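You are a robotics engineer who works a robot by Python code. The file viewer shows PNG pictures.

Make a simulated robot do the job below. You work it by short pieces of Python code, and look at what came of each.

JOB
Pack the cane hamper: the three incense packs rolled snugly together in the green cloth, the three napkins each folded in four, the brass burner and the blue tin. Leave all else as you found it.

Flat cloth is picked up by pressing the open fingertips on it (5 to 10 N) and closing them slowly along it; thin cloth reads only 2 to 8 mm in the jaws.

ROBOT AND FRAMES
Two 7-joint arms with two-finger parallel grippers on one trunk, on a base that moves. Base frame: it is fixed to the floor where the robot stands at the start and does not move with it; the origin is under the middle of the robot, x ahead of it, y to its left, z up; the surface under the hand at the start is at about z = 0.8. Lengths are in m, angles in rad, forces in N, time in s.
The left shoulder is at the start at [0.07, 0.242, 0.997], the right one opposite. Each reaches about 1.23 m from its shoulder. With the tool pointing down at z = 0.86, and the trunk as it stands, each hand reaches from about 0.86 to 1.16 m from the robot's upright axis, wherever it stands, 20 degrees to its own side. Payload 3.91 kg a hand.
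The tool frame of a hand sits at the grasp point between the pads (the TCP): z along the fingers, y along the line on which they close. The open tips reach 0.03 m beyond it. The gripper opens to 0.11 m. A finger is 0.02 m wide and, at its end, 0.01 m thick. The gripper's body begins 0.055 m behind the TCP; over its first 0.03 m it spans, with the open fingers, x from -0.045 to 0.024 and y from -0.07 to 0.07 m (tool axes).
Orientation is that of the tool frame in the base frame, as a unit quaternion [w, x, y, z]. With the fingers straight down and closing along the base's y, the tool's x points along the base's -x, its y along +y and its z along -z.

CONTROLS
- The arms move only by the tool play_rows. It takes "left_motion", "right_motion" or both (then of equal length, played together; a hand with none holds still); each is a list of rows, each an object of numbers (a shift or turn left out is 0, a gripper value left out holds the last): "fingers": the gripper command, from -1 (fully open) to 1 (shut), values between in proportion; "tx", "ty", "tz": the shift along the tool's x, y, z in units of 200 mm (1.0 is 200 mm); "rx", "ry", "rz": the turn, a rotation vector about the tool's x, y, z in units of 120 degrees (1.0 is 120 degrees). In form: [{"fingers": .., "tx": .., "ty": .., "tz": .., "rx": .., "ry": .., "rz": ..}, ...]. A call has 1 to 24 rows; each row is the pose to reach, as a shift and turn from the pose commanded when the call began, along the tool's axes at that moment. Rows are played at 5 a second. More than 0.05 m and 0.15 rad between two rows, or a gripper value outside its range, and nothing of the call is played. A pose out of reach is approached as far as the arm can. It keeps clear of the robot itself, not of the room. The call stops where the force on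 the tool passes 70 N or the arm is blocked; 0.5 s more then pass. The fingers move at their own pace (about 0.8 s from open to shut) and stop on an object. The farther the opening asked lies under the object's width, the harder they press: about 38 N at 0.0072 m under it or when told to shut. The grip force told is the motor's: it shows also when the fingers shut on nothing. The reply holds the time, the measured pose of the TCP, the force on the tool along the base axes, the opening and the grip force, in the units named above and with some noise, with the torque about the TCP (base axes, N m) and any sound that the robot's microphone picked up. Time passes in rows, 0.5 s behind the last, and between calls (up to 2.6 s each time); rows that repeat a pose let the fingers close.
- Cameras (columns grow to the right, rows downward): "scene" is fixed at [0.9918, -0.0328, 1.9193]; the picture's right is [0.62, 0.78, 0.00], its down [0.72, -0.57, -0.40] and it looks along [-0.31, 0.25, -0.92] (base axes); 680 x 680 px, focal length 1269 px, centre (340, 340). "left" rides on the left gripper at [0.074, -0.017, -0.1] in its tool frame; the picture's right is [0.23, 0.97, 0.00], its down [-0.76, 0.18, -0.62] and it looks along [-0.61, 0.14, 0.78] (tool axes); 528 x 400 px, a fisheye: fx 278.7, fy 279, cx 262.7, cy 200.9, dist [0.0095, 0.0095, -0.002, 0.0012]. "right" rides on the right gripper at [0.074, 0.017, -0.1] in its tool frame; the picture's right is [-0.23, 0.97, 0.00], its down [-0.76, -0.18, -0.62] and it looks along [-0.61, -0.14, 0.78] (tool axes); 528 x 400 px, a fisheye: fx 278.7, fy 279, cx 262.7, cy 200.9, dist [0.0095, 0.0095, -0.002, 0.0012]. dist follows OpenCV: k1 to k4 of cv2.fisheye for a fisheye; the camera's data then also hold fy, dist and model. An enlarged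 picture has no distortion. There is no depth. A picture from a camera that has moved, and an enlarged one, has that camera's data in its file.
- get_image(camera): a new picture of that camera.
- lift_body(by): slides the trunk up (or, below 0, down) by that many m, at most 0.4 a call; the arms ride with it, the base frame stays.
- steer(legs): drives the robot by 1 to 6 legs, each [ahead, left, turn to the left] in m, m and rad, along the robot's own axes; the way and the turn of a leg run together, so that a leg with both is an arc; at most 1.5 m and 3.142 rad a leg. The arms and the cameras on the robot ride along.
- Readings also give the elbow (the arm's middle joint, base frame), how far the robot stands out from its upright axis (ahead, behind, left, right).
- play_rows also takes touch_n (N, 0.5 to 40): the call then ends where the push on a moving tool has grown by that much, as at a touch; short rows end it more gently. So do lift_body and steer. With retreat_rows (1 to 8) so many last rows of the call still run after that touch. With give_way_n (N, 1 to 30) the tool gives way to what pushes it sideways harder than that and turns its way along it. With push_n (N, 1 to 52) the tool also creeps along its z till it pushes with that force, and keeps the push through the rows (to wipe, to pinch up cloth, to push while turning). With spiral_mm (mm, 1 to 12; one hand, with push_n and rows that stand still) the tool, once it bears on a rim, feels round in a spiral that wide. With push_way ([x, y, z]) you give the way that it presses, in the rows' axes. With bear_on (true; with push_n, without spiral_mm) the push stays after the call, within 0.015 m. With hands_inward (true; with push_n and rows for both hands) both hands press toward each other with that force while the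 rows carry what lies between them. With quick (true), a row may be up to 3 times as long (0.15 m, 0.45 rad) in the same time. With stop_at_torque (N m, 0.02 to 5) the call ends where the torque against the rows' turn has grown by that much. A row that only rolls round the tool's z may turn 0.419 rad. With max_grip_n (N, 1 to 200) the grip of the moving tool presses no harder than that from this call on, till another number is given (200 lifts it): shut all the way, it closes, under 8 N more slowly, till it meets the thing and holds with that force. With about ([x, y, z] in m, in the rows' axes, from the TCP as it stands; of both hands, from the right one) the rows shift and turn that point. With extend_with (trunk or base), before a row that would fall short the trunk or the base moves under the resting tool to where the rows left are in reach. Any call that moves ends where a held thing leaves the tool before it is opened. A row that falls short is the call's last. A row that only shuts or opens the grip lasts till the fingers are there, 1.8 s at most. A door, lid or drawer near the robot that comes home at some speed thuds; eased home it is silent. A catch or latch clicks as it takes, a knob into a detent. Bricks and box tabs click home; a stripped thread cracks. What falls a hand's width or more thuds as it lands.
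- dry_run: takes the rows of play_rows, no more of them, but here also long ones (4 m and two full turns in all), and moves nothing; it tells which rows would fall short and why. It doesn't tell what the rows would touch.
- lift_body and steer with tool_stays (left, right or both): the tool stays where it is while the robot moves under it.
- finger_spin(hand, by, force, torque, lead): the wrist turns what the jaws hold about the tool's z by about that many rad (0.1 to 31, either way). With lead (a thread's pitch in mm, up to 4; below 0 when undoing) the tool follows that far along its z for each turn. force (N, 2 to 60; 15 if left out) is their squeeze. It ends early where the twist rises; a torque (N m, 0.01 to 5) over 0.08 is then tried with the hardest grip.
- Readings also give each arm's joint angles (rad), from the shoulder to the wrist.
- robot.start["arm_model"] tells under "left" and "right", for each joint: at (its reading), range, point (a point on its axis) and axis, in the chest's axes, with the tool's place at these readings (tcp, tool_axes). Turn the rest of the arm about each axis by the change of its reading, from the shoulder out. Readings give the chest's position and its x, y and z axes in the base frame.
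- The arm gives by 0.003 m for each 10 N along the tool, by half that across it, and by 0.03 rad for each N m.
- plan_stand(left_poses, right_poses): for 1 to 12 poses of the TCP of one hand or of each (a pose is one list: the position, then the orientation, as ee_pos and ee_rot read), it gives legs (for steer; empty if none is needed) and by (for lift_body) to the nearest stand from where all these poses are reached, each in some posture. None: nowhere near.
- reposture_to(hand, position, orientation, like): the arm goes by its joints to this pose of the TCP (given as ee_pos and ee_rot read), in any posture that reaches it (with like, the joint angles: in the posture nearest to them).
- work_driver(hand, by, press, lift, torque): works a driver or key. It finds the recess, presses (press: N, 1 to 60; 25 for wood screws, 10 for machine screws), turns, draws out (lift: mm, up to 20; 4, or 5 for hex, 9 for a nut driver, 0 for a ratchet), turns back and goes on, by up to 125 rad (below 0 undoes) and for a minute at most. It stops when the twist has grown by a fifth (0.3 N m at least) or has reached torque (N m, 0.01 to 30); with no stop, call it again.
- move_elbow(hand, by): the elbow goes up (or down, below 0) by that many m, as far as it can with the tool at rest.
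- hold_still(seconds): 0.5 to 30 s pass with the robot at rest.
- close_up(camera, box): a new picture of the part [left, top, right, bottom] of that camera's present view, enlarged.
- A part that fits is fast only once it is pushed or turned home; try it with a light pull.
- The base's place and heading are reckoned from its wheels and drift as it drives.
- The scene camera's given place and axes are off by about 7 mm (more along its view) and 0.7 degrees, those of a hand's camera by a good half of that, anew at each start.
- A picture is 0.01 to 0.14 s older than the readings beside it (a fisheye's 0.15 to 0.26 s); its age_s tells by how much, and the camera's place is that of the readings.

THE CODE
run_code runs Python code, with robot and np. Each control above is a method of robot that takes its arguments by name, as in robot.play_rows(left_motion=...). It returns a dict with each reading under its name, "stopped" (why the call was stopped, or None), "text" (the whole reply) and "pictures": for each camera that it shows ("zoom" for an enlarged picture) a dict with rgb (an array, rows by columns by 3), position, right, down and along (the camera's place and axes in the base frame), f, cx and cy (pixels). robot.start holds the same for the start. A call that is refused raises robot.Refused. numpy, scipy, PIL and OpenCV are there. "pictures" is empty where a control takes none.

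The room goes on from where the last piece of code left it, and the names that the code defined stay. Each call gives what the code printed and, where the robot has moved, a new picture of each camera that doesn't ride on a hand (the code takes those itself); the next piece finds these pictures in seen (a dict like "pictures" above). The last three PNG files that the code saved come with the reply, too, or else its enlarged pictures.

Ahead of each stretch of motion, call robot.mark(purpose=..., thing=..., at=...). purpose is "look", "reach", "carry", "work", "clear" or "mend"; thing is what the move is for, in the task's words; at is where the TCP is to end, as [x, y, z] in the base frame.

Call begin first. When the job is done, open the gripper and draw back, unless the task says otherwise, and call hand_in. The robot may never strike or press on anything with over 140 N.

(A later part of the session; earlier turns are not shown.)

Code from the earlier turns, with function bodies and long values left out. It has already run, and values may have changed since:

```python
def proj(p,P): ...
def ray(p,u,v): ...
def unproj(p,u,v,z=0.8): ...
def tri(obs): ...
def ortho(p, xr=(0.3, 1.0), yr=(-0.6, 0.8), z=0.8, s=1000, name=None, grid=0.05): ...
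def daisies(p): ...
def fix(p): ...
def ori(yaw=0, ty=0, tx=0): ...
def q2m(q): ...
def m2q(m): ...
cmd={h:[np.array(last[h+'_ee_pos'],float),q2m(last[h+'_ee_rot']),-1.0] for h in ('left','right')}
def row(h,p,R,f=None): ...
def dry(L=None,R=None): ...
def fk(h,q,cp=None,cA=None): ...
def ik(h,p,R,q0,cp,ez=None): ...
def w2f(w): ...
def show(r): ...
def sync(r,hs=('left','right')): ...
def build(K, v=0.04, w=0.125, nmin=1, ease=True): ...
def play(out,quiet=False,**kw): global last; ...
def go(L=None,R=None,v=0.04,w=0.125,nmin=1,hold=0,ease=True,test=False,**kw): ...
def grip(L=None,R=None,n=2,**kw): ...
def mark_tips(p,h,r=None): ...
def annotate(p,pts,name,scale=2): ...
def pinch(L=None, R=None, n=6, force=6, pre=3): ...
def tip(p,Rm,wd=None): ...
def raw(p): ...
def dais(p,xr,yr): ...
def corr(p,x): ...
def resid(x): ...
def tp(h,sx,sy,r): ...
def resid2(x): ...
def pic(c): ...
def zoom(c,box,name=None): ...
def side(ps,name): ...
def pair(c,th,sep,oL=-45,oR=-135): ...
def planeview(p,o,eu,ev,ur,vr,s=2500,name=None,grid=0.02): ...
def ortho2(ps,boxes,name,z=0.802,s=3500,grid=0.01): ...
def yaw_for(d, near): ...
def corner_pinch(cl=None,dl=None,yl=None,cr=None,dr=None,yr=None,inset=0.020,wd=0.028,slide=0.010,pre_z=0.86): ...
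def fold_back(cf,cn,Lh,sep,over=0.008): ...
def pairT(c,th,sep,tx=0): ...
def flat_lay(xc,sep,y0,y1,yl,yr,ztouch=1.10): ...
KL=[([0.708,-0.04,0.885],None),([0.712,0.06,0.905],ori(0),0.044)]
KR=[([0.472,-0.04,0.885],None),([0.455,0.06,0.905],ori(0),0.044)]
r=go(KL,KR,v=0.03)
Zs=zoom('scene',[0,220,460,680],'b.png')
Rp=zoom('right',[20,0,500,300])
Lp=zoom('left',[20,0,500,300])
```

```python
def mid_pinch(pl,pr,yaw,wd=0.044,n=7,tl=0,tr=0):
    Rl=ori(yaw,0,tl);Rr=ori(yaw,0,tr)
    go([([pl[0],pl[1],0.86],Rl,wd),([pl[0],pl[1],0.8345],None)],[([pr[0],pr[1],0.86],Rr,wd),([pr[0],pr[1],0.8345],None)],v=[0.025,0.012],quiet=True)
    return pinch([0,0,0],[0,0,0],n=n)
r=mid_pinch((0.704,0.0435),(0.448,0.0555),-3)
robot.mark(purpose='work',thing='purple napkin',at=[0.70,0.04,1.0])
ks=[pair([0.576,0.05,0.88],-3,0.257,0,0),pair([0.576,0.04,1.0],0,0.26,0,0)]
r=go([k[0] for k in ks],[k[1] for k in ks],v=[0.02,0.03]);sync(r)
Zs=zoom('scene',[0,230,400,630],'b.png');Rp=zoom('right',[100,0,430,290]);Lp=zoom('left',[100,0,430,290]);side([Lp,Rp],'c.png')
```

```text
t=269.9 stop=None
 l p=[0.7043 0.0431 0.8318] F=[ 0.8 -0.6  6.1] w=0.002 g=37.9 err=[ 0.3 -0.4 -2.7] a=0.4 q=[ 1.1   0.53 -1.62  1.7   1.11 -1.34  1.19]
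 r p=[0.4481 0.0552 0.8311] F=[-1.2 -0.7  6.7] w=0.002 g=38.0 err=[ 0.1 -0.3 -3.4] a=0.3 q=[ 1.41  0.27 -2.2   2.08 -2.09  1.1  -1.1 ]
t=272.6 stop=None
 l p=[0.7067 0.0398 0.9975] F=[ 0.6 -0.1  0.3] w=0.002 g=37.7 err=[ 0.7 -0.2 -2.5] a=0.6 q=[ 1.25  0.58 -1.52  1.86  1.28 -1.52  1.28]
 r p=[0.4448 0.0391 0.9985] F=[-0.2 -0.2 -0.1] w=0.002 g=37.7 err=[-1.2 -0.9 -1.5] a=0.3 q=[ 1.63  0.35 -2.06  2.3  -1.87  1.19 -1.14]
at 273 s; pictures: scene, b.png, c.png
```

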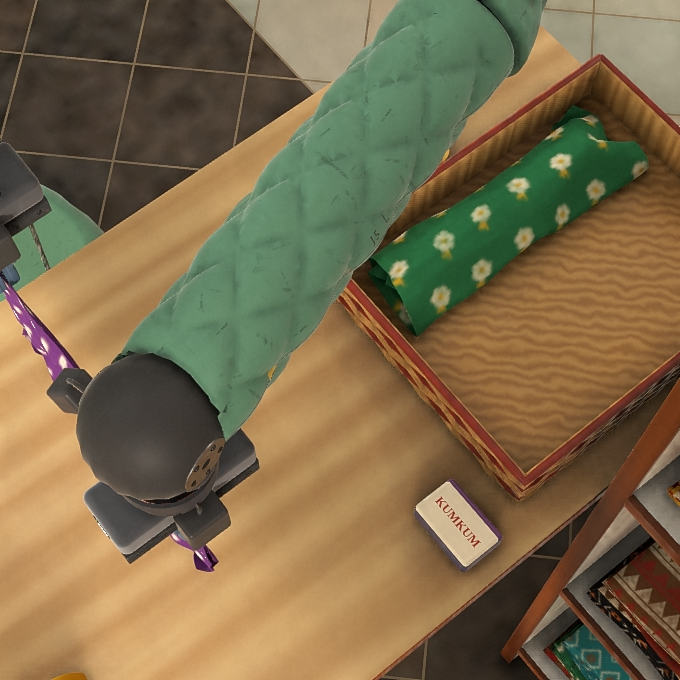

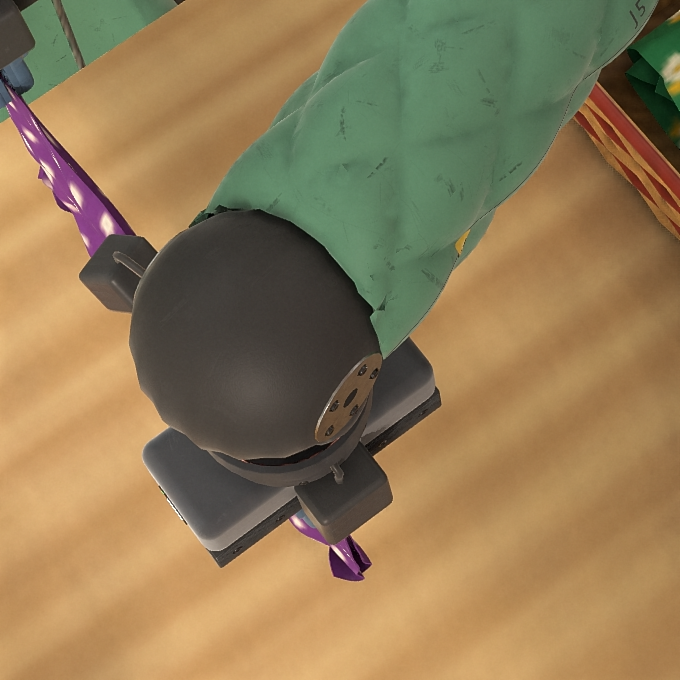

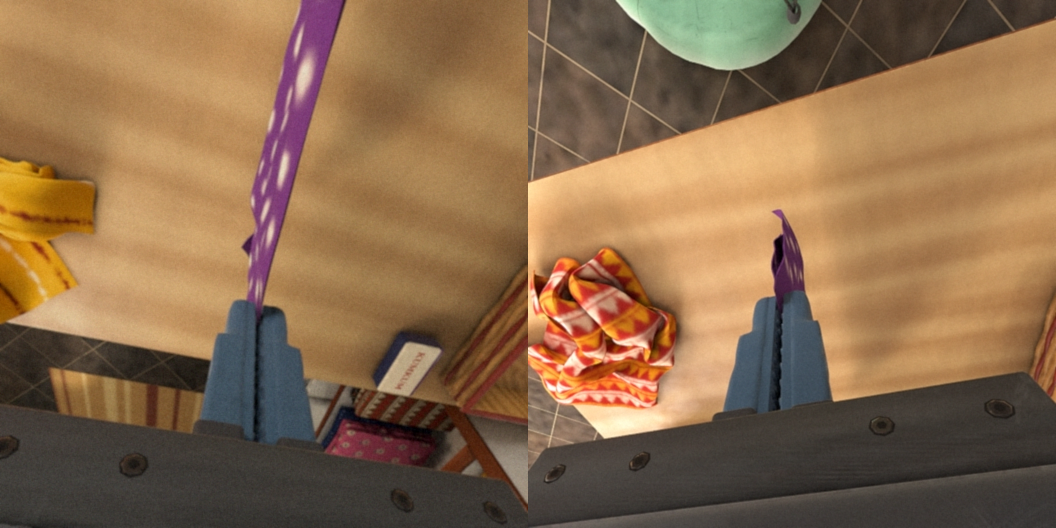

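```python
def half_lay(xc,sep,y0,y1):
    ks=[pairT([xc,y0,0.945],0,sep),pairT([xc,(y0+y1)/2,0.878],0,sep,-8),pairT([xc,y1-0.01,0.825],0,sep,-15),pairT([xc,y1,0.812],0,sep,-15)]
    robot.mark(purpose='work',thing=THING,at=list(ks[-1][0][0]))
    r=go([k[0] for k in ks],[k[1] for k in ks],v=[0.015,0.022,0.022,0.01],quiet=True)
    robot.mark(purpose='clear',thing=THING,at=list(ks[-1][0][0]+[0,0.02,0.05]))
    return grip(0.016,0.016,n=2,quiet=True)
THING='purple napkin'
r=half_lay(0.576,0.26,0.035,0.195)
robot.mark(purpose='reach',thing='purple napkin, middle line',at=[0.576,0.19,0.832])
KL=[(cmd['left'][0]+[0,0.012,0.04],None),([0.62,0.25,0.925],ori(-90,0,-18),0.044)]
KR=[(cmd['right'][0]+[0,0.012,0.04],None),([0.52,0.03,0.925],ori(-90,0,18),0.044)]
go(KL,KR,test=True)
r=go(KL,KR,v=[0.025,0.035]);sync(r)
Zs=zoom('scene',[20,200,420,600],'b.png');Rp=zoom('right',[20,0,500,300]);Lp=zoom('left',[20,0,500,300])
ortho2([Zs,Lp,Rp],[((0.38,0.78),(0.0,0.26))]*3,'a.png',z=0.804,s=1700,grid=0.02)
```

```text
16 rows: every row is in reach
t=280.4 stop=None
 l p=[0.6198 0.25   0.9266] F=[-0.3 -0.7 -0.1] w=0.043 g=0.1 err=[-0.2 -0.   1.6] a=0.6 q=[ 1.1   1.07 -1.56  2.05  1.35 -1.07 -0.61]
 r p=[0.5201 0.0309 0.9254] F=[0.  0.5 0.2] w=0.043 g=0.0 err=[0.1 0.9 0.4] a=0.3 q=[ 1.32  0.58 -1.89  2.16 -2.05  1.01  0.11]
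at 280 s; pictures: scene, b.png, a.png
```

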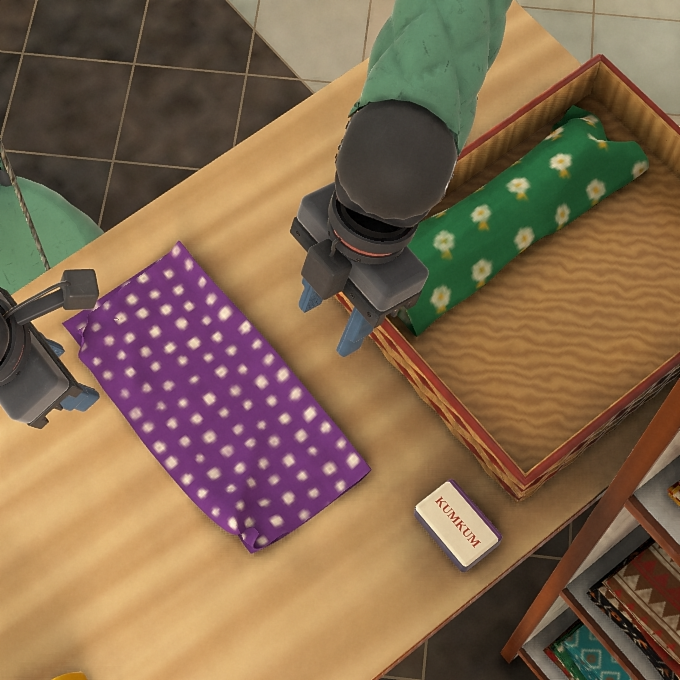

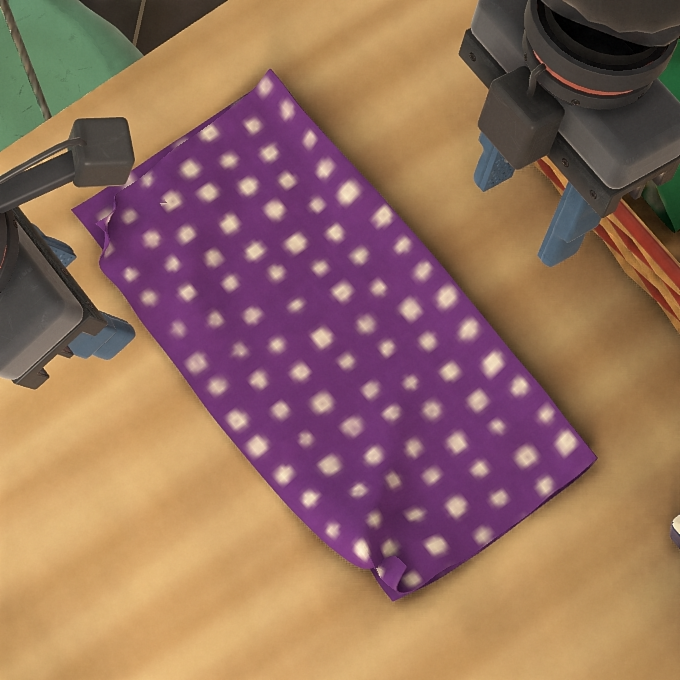

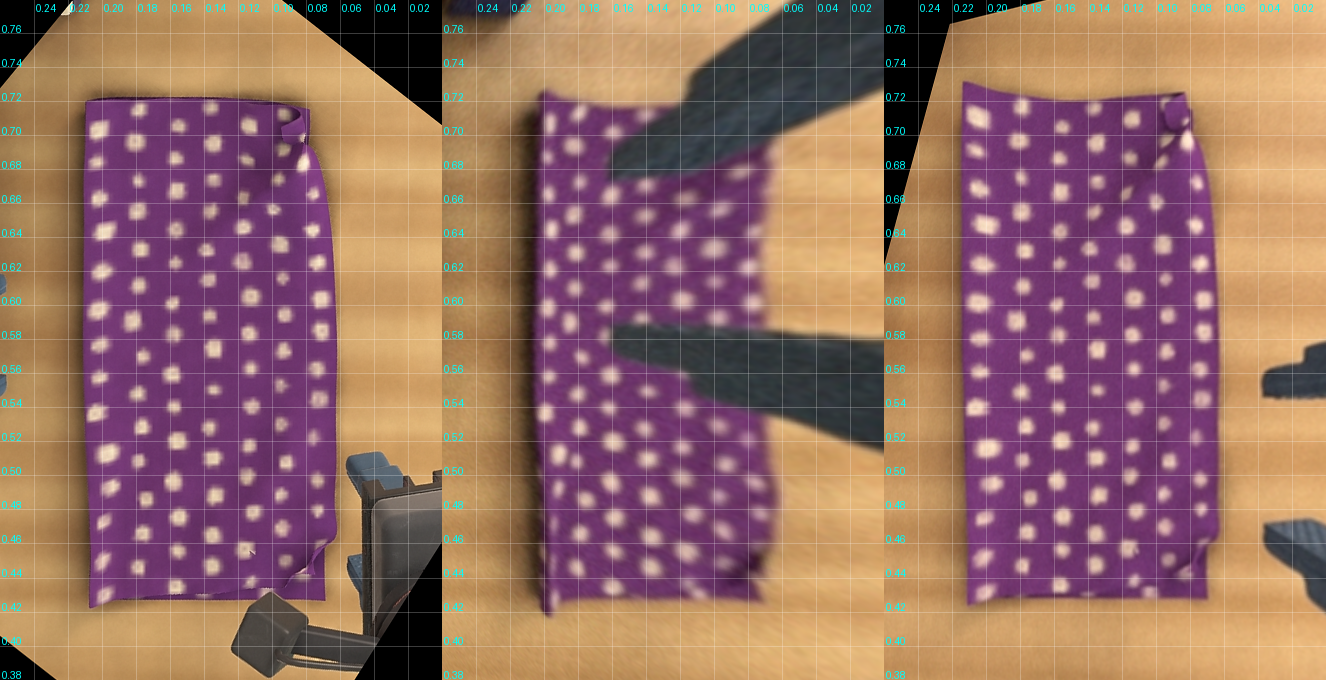

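```python
def duo(x,yc,z,sep=0.094,ty=0,t=20):
    return tip([x,yc+sep/2,z],ori(-90,ty,-t)),tip([x,yc-sep/2,z],ori(-90,ty,t))
def goduo(ks,**kw): return go([k[0] for k in ks],[k[1] for k in ks],**kw)
ks=[duo(0.5745,0.14,0.845),duo(0.5745,0.14,0.810)]
goduo(ks+[duo(0.6,0.2,1.02),duo(0.645,0.383,1.0),duo(0.795,0.383,0.822,ty=-4)],test=True)
```

```text
24 rows: every row is in reach
at 280 s; pictures: scene
```

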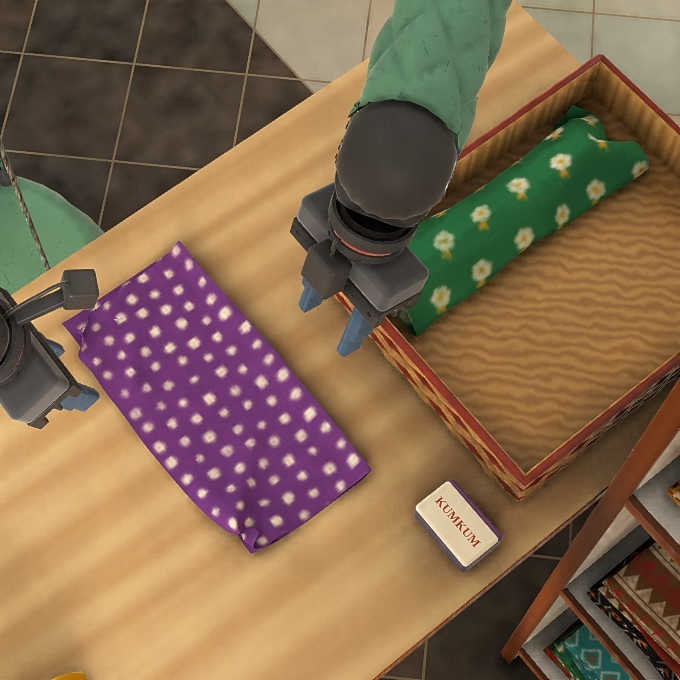

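```python
def wset(k,wd): return [(a[0],a[1],wd) for a in k]
robot.mark(purpose='reach',thing='purple napkin, middle line',at=list(duo(0.5745,0.14,0.81)[0][0]))
r=goduo([wset(duo(0.5745,0.139,0.845),0.05),duo(0.5745,0.139,0.811)],v=[0.025,0.012])
robot.mark(purpose='work',thing='purple napkin',at=list(duo(0.5745,0.14,0.87)[0][0]))
r=pinch([0,0,0],[0,0,0],n=8,pre=4)
r=goduo([duo(0.5745,0.139,0.87)],v=0.02);sync(r)
Zs=zoom('scene',[20,200,420,600],'b.png');Rp=zoom('right',[100,0,430,290]);Lp=zoom('left',[100,0,430,290]);side([Lp,Rp],'c.png')
```

```text
t=283.6 stop=None
 l p=[0.5747 0.1956 0.8395] F=[ 0.  -0.7  0. ] w=0.051 g=0.1 err=[ 0.2 -0.7  0.3] a=0.3 q=[ 0.99  0.99 -1.61  2.04  1.2  -0.95 -0.5 ]
 r p=[0.5752 0.0811 0.8391] F=[-0.6  0.   0.2] w=0.049 g=0.1 err=[ 0.7 -0.6 -0.1] a=0.4 q=[ 1.23  0.47 -1.89  1.92 -2.06  0.91  0.01]
t=288.2 stop=None
 l p=[0.5748 0.1925 0.8335] F=[ 1.2 -0.9  5.9] w=0.0018 g=38.2 err=[ 0.3 -3.8 -5.7] a=0.3 q=[ 0.98  0.98 -1.61  2.03  1.18 -0.94 -0.5 ]
 r p=[0.5754 0.0841 0.8331] F=[-1.4 -0.1  6.7] w=0.002 g=38.2 err=[ 0.9  2.4 -6.1] a=0.3 q=[ 1.21  0.46 -1.89  1.9  -2.06  0.9   0.  ]
t=289.8 stop=None
 l p=[0.5748 0.1956 0.8951] F=[ 0.  -3.1 -0.3] w=0.0018 g=38.2 err=[ 0.3 -0.7 -3.1] a=0.3 q=[ 1.03  1.02 -1.57  2.11  1.24 -1.02 -0.48]
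 r p=[0.574  0.0827 0.8953] F=[-0.4  2.  -0.2] w=0.002 g=38.1 err=[-0.5  1.  -2.9] a=0.3 q=[ 1.28  0.48 -1.86  1.99 -2.01  0.96  0.04]
at 290 s; pictures: scene, b.png, c.png
```

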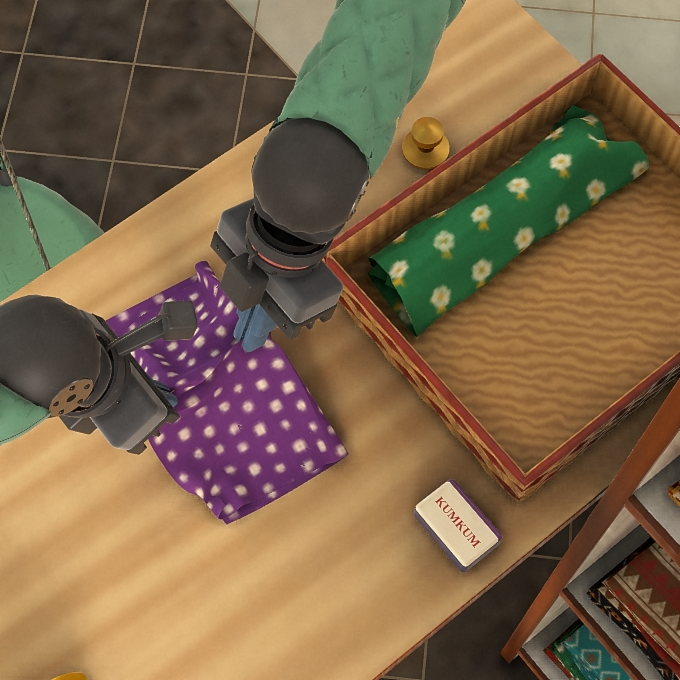

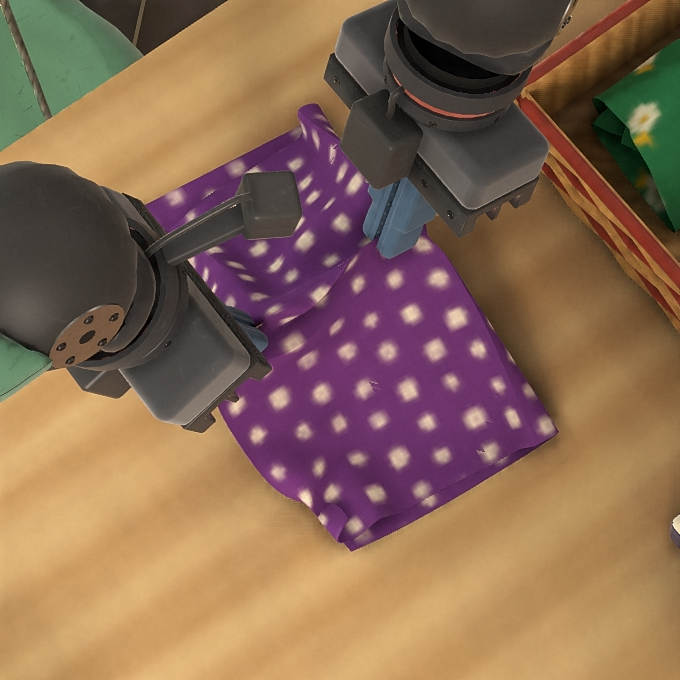

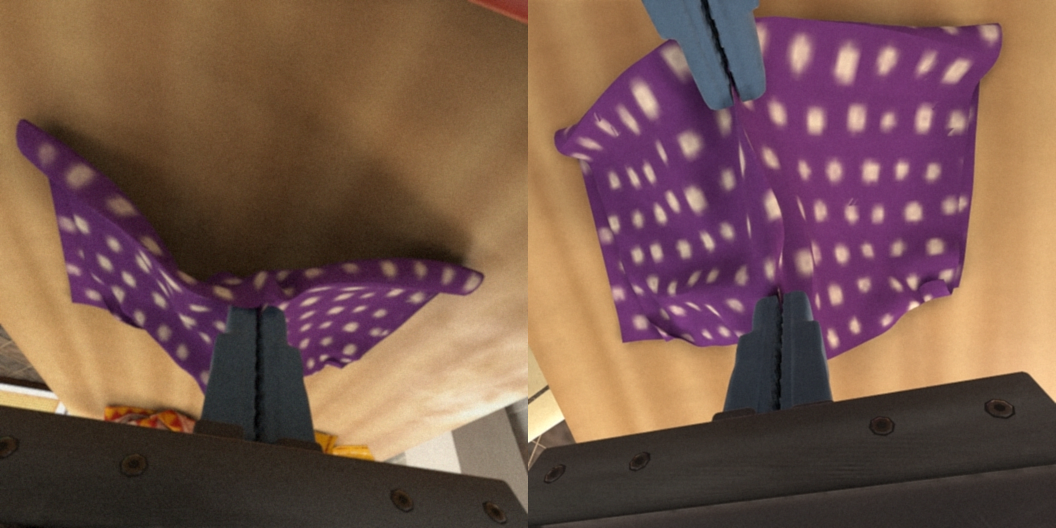

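```python
r=goduo([duo(0.58,0.15,0.925,sep=0.089)],v=0.02)
Zs=zoom('scene',[80,220,380,520],'b.png');Rp=zoom('right',[120,20,430,290]);Lp=zoom('left',[120,20,430,290]);side([Lp,Rp],'c.png')
```

```text
t=291.1 stop=None
 l p=[0.5798 0.2055 0.9541] F=[ 0.1 -1.7 -0.1] w=0.0018 g=38.2 err=[-0.2  0.7  0.9] a=0.3 q=[ 1.1   1.06 -1.54  2.16  1.32 -1.08 -0.49]
 r p=[0.5797 0.0943 0.9537] F=[-0.4  0.9  0. ] w=0.002 g=38.1 err=[-0.3 -0.9  0.5] a=0.5 q=[ 1.34  0.48 -1.81  2.02 -1.94  1.01  0.04]
at 292 s; pictures: scene, b.png, c.png
```

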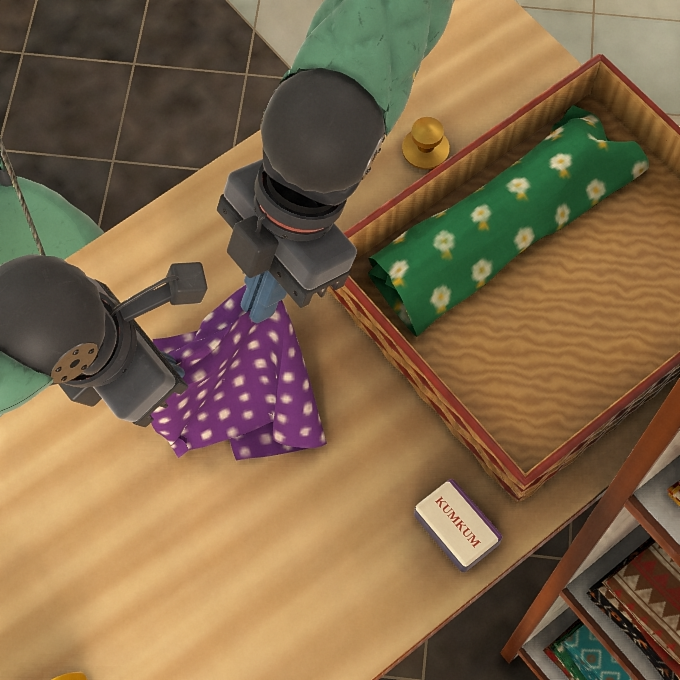

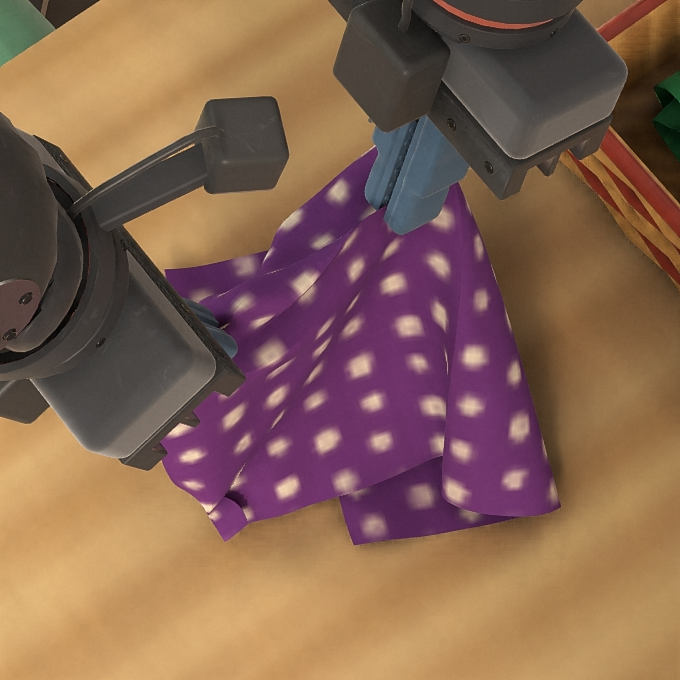

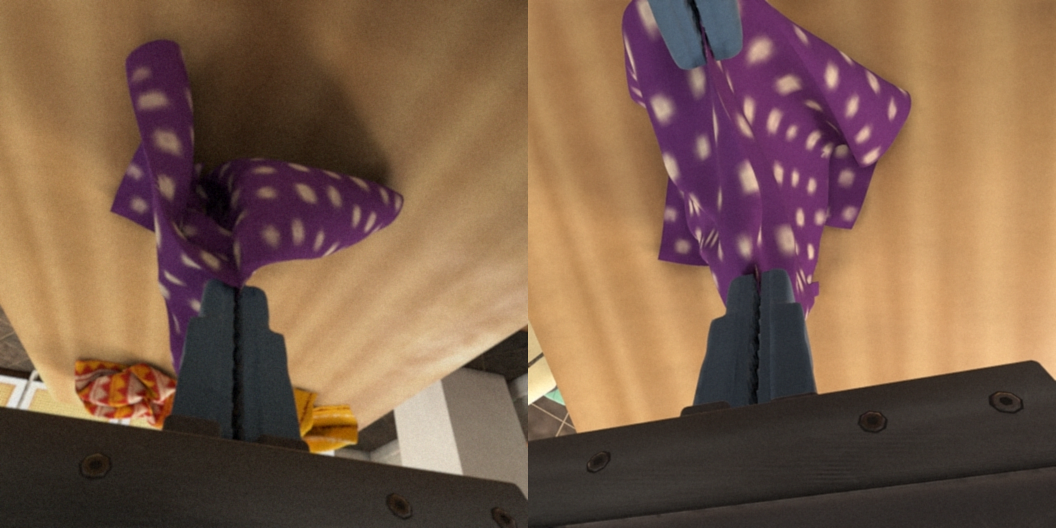

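```python
robot.mark(purpose='mend',thing='purple napkin',at=list(duo(0.575,0.15,0.825)[0][0]))
r=goduo([duo(0.577,0.145,0.87,sep=0.089),duo(0.575,0.14,0.828,sep=0.089)],v=0.02,quiet=True)
r=grip(0.03,0.03,n=2,quiet=True)
KL=[(cmd['left'][0]+[0,0.015,0.04],None),([0.66,0.22,0.93],ori(-90))]
KR=[(cmd['right'][0]+[0,-0.015,0.04],None),([0.47,0.12,0.93],ori(-90))]
r=go(KL,KR,v=[0.025,0.035]);sync(r)
Zs=zoom('scene',[60,200,420,560],'b.png');Rp=zoom('right',[60,0,460,300]);Lp=zoom('left',[20,0,420,300]);side([Lp,Rp],'c.png')
ortho2([Zs,Lp,Rp],[((0.42,0.74),(0.02,0.28))]*3,'a.png',z=0.804,s=1700,grid=0.02)
```

```text
t=297.4 stop=None
 l p=[0.6607 0.222  0.93  ] F=[ 0.3 -0.1  0.2] w=0.0297 g=0.0 err=[0.7 2.  0. ] a=0.2 q=[ 1.19  0.9  -1.61  1.98  1.21 -1.37 -0.44]
 r p=[0.4701 0.12   0.9301] F=[-0.1 -0.1 -0.1] w=0.03 g=0.1 err=[0.1 0.  0.1] a=0.3 q=[ 1.36  0.26 -1.91  2.09 -1.96  1.35  0.33]
at 297 s; pictures: scene, b.png, c.png, a.png
```

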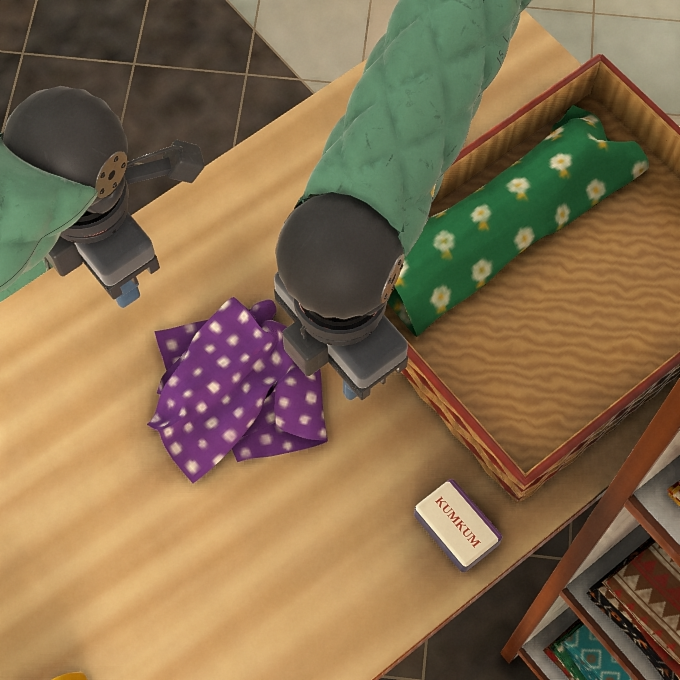

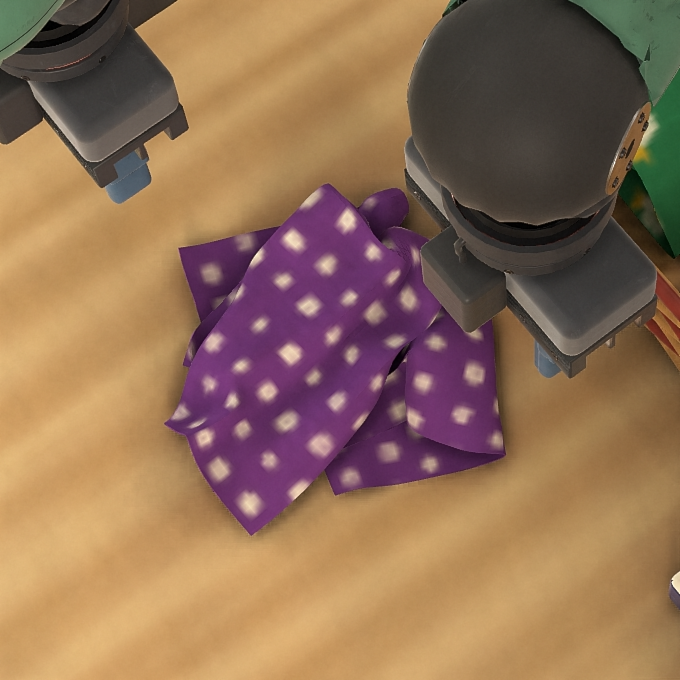

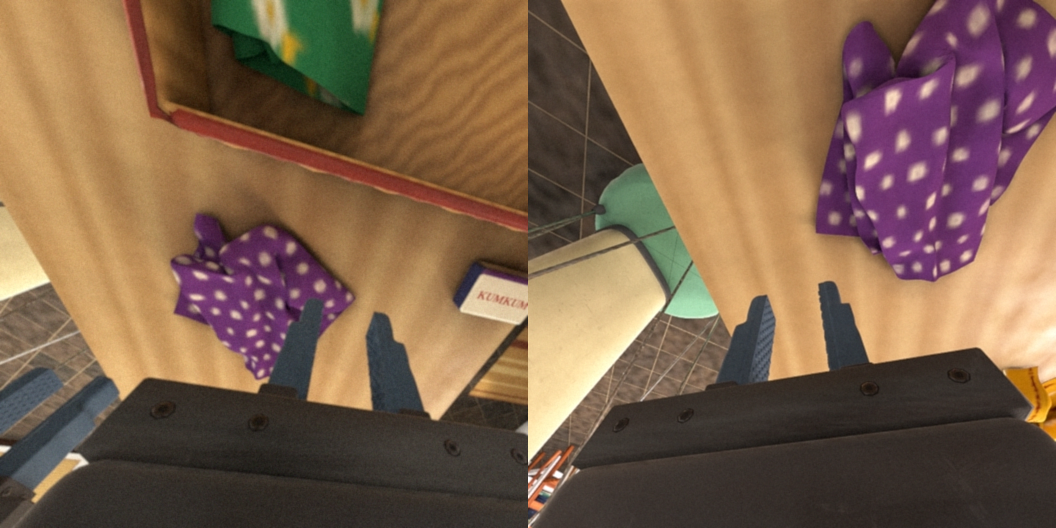

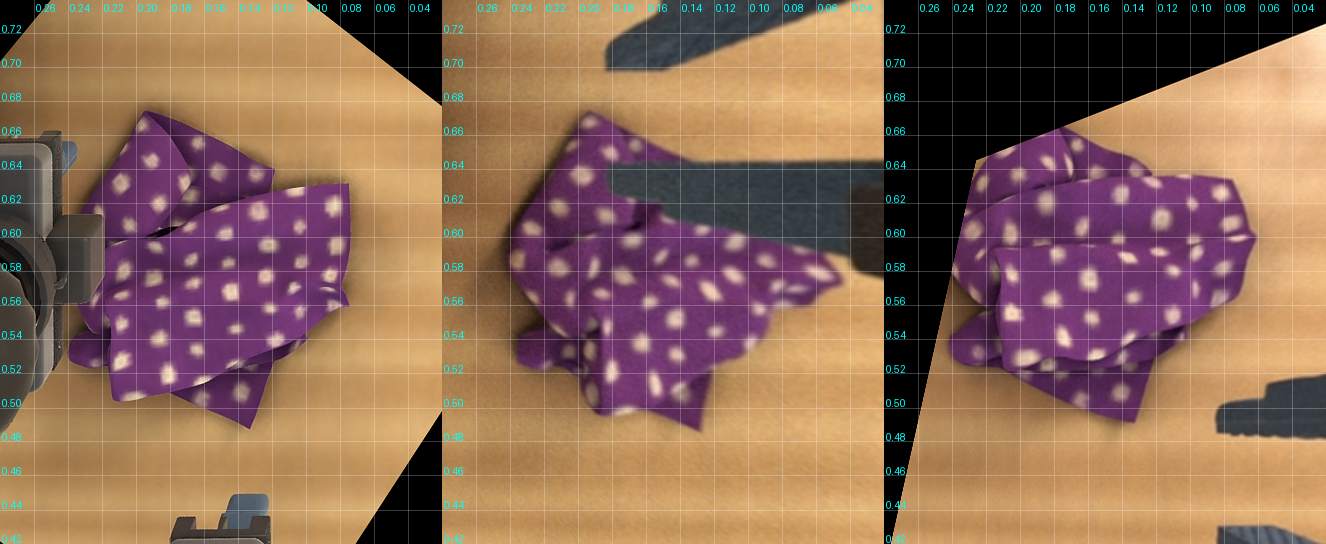

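```python
robot.mark(purpose='mend',thing='purple napkin',at=[0.504,0.14,0.832])
r=corner_pinch(cr=(0.4885,0.133),dr=(0.905,0.42),yr=-65,inset=0.018,wd=0.026,slide=0.0)
r=go(R=[(cmd['right'][0]+[-0.02,0,0.015],None),([0.42,0.11,0.855],ori(-55))],v=0.02);sync(r)
Zs=zoom('scene',[60,200,420,560],'b.png');Lp=zoom('left',[20,0,420,300],'c.png')
ortho2([Zs,Lp],[((0.42,0.74),(0.02,0.28))]*2,'a.png',z=0.802,s=2000,grid=0.02)
```

```text
t=304.0 stop=None
 l p=[0.6604 0.2218 0.9303] F=[0.1 0.  0.3] w=0.0297 g=0.0 err=[-0.3 -0.2  0.3] a=0.0 q=[ 1.19  0.9  -1.61  1.98  1.21 -1.37 -0.44]
 r p=[0.505  0.1393 0.8314] F=[0.3 0.7 6.4] w=0.0 g=29.5 err=[ 0.2 -1.3 -3.1] a=0.3 q=[ 1.31  0.2  -2.02  1.9  -2.02  1.2  -0.16]
t=305.6 stop=None
 l p=[0.6605 0.2217 0.9303] F=[ 0.  -0.1  0.5] w=0.0297 g=0.0 err=[-0.2 -0.3  0.3] a=0.1 q=[ 1.19  0.9  -1.61  1.98  1.21 -1.37 -0.44]
 r p=[0.4198 0.1094 0.8534] F=[ 0.  -0.2  0.1] w=0.0 g=29.5 err=[-0.2 -0.6 -1.6] a=0.5 q=[ 1.32  0.21 -2.07  2.09 -2.09  1.25 -0.16]
at 306 s; pictures: scene, b.png, c.png, a.png
```

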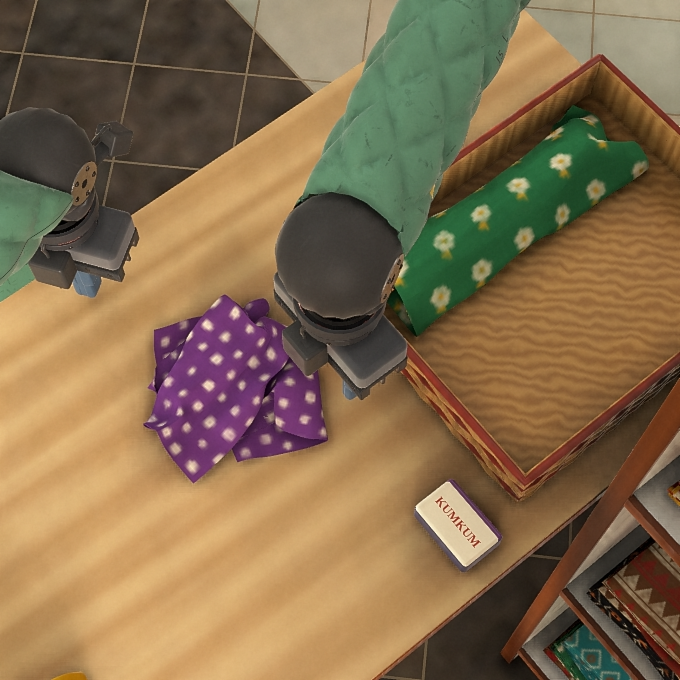

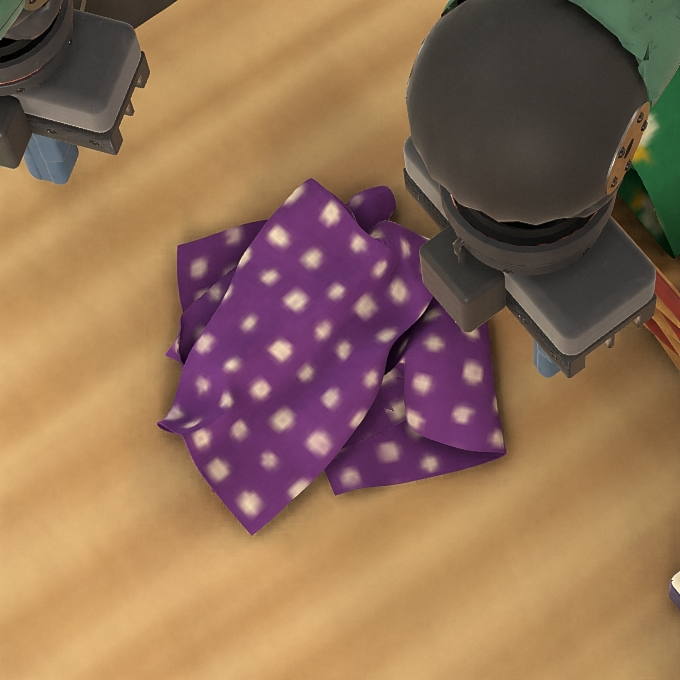

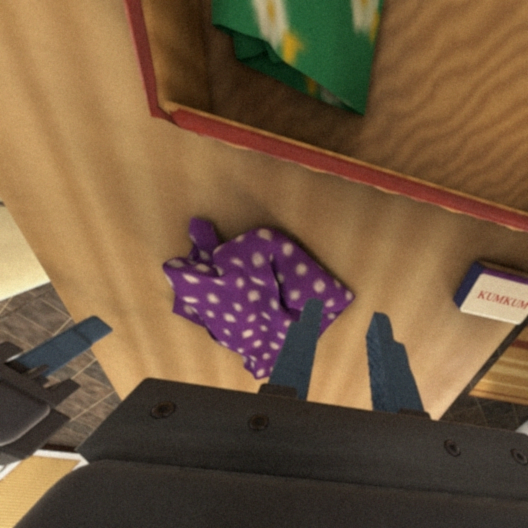

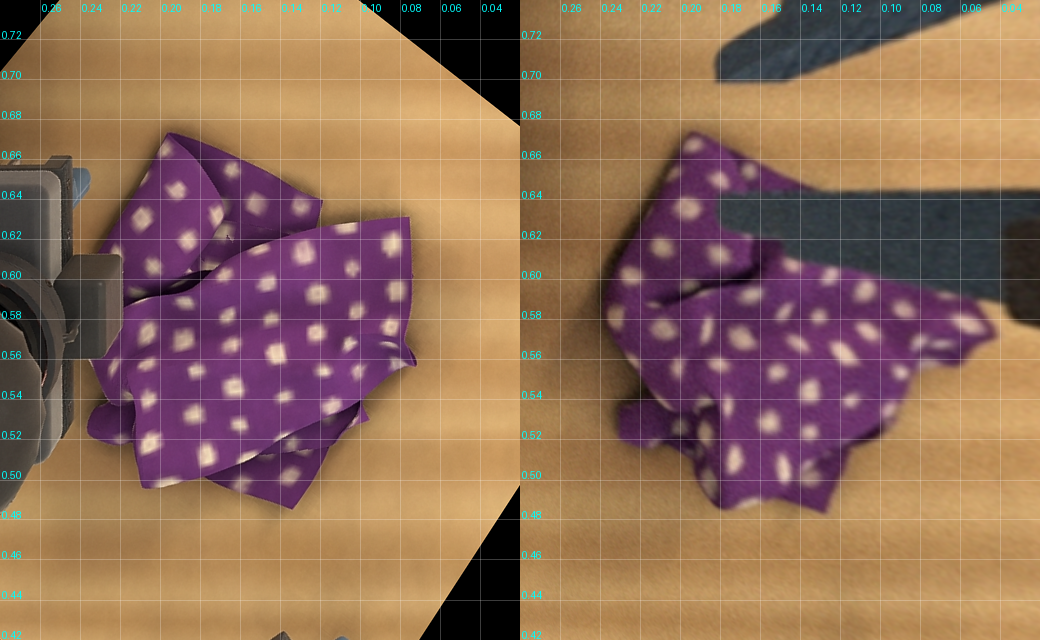

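```python
robot.mark(purpose='mend',thing='purple napkin',at=[0.496,0.156,0.832])
r=go(R=[([0.475,0.15,0.862],ori(-25),0.04),([0.4955,0.157,0.848],ori(-21)),([0.4965,0.157,0.8345],None)],v=[0.03,0.015,0.01],quiet=True)
Ra=zoom('right',[150,80,400,300],'a.png')
r=pinch(R=[0.002,0.005,0],n=7)
if r['right_width']>0.001:
    r=go(R=[(cmd['right'][0]+[-0.02,0,0.015],None),([0.425,0.13,0.855],ori(-35))],v=0.02);sync(r)
Zs=zoom('scene',[60,200,420,560],'b.png');Lp=zoom('left',[20,0,420,300])
ortho2([Zs,Lp],[((0.42,0.74),(0.02,0.28))]*2,'c.png',z=0.802,s=2000,grid=0.02)
```

```text
t=311.5 stop=None
 l p=[0.6605 0.2216 0.9303] F=[ 0.1 -0.2  0.3] w=0.0297 g=0.1 err=[ 0.  -0.1  0. ] a=0.0 q=[ 1.19  0.9  -1.61  1.98  1.21 -1.37 -0.44]
 r p=[0.4986 0.162  0.8315] F=[-0.9 -1.3  6. ] w=0.0018 g=38.5 err=[ 0.1  0.  -3. ] a=0.5 q=[ 1.4   0.11 -2.11  1.87 -1.95  1.1  -0.87]
t=313.2 stop=None
 l p=[0.6605 0.2217 0.9303] F=[ 0.1 -0.1  0.2] w=0.0297 g=0.1 err=[0. 0. 0.] a=0.1 q=[ 1.19  0.9  -1.61  1.98  1.21 -1.37 -0.44]
 r p=[0.4253 0.1309 0.8531] F=[0.  0.  0.3] w=0.0018 g=38.1 err=[ 0.3  0.9 -1.9] a=0.3 q=[ 1.36  0.16 -2.1   2.05 -2.05  1.2  -0.49]
at 314 s; pictures: scene, a.png, b.png, c.png
```

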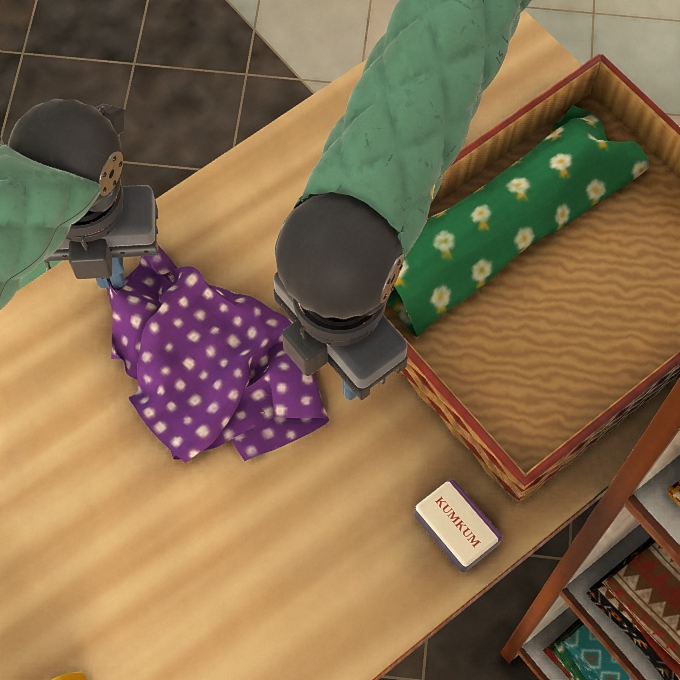

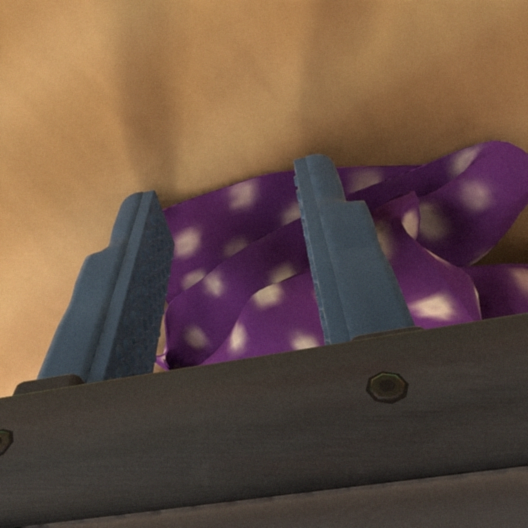

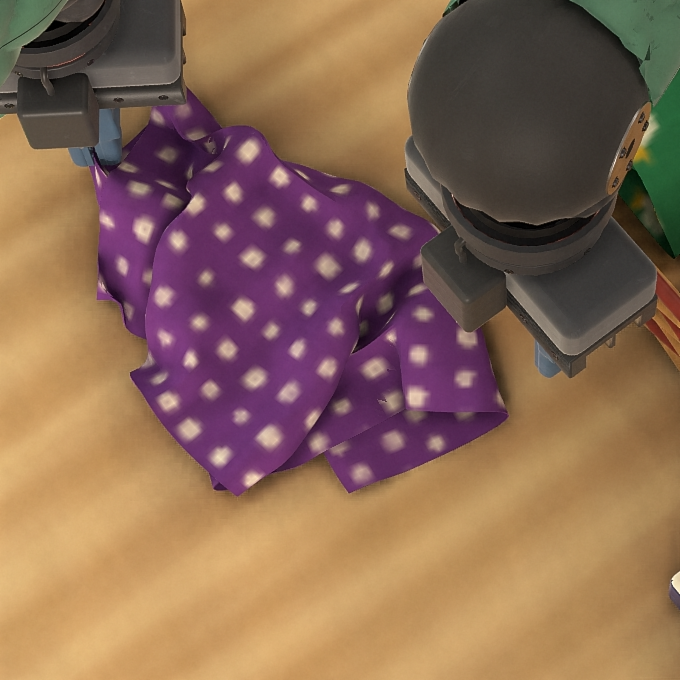

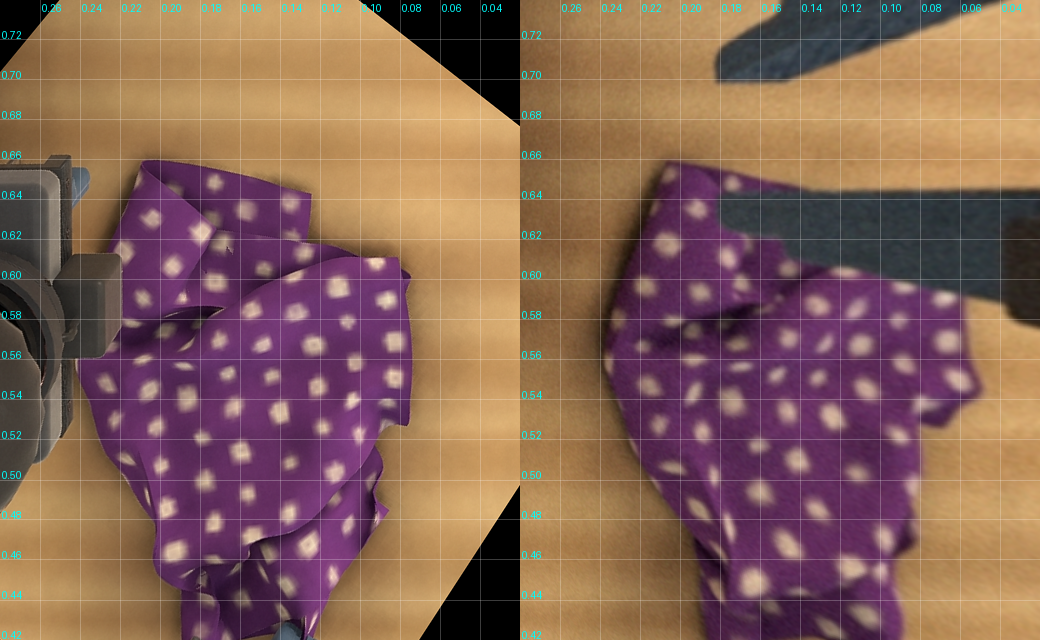

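```python
Ra=zoom('right',[170,90,400,290],'a.png');Z1=zoom('scene',[80,230,220,370],'b.png');L1=zoom('left',[0,80,170,250],'c.png')
```

```text
at 315 s; pictures: a.png, b.png, c.png
```

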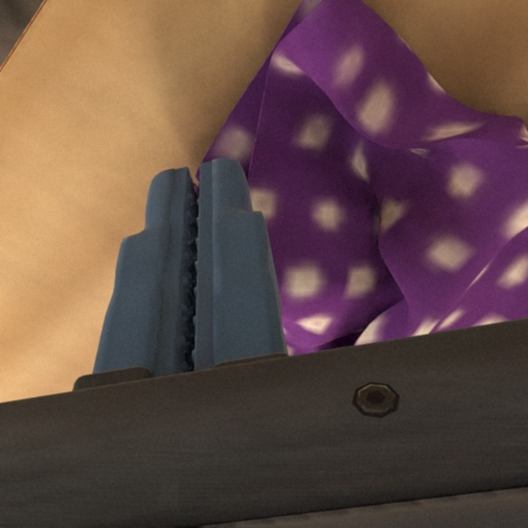

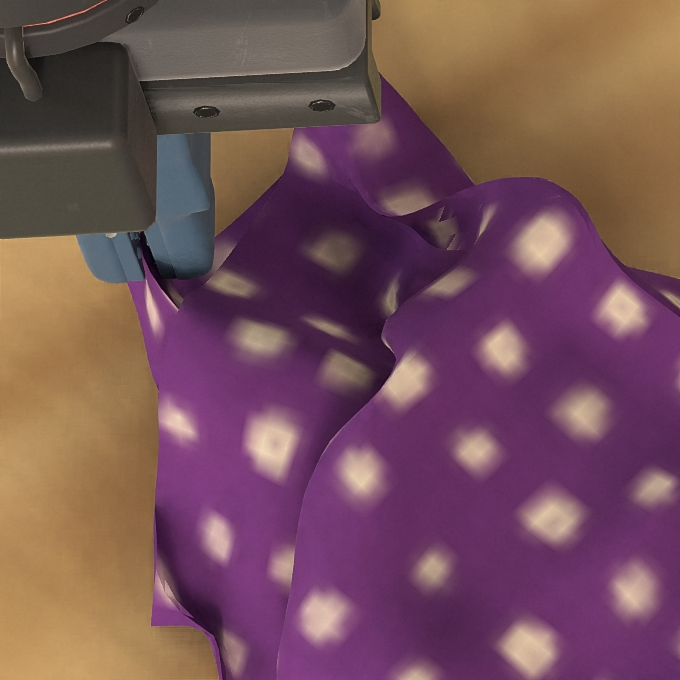

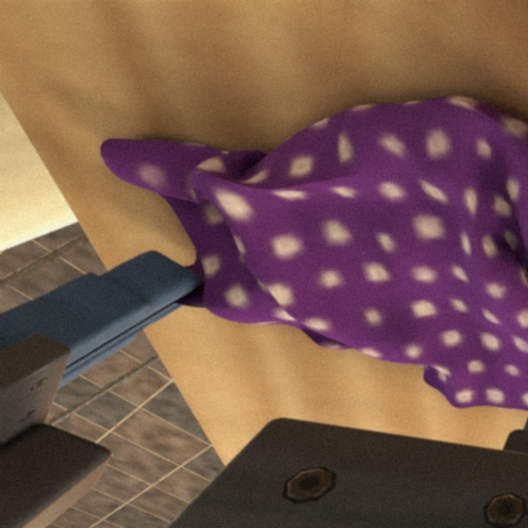

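```python
robot.mark(purpose='mend',thing='purple napkin',at=[0.644,0.15,0.832])
r=go(L=[([0.648,0.155,0.875],ori(-14),0.04),([0.6445,0.1505,0.85],ori(-11.5)),([0.6445,0.1505,0.8345],None)],v=[0.03,0.015,0.01],quiet=True)
La=zoom('left',[150,80,400,300],'a.png')
r=pinch(L=[0.001,0.006,0],n=7)
if r['left_width']>0.001:
    r=go(L=[(cmd['left'][0]+[0.015,0,0.025],None)],v=0.02);sync(r)
    if not r['stopped']:
        robot.mark(purpose='mend',thing='purple napkin',at=[0.71,0.24,1.14])
        r=go([([0.685,0.19,1.0],ori(-15)),([0.71,0.24,1.14],ori(-25))],[([0.445,0.18,1.0],ori(-15)),([0.465,0.24,1.14],ori(0))],v=0.035)
Zs=zoom('scene',[60,50,520,510],'b.png');Rp=zoom('right',[100,0,430,290]);Lp=zoom('left',[100,0,430,290]);side([Lp,Rp],'c.png')
```

```text
t=323.4 stop=None
 l p=[0.6456 0.1557 0.8318] F=[ 0.1 -0.5  6.5] w=0.002 g=38.1 err=[ 0.1 -0.8 -2.7] a=0.2 q=[ 0.96  0.76 -1.5   1.89  1.03 -1.38  0.97]
 r p=[0.4245 0.1308 0.853 ] F=[-0.1 -0.2  0.1] w=0.0018 g=37.9 err=[-0.8 -0.1 -0.1] a=0.0 q=[ 1.36  0.15 -2.1   2.05 -2.05  1.2  -0.49]
t=324.7 stop=None
 l p=[0.6606 0.1565 0.8552] F=[ 0.   0.  -0.2] w=0.002 g=38.0 err=[ 0.   0.8 -1.6] a=0.0 q=[ 0.99  0.76 -1.48  1.89  1.06 -1.4   0.95]
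 r p=[0.4246 0.1308 0.853 ] F=[-0.1 -0.1  0.2] w=0.0018 g=37.9 err=[-0.7 -0.1 -0.1] a=0.0 q=[ 1.36  0.15 -2.1   2.05 -2.05  1.2  -0.48]
t=327.8 stop=None
 l p=[0.709  0.2391 1.1401] F=[0.2 0.  0.2] w=0.002 g=38.3 err=[-1.  -0.9  0.1] a=0.5 q=[ 1.29  0.91 -1.3   1.99  1.42 -1.69  0.62]
 r p=[0.4651 0.2403 1.1399] F=[-0.1  0.1  0. ] w=0.0018 g=38.3 err=[ 0.1  0.3 -0.1] a=0.2 q=[ 1.71  0.04 -1.76  2.03 -1.54  1.35 -1.17]
at 329 s; pictures: scene, a.png, b.png, c.png
```

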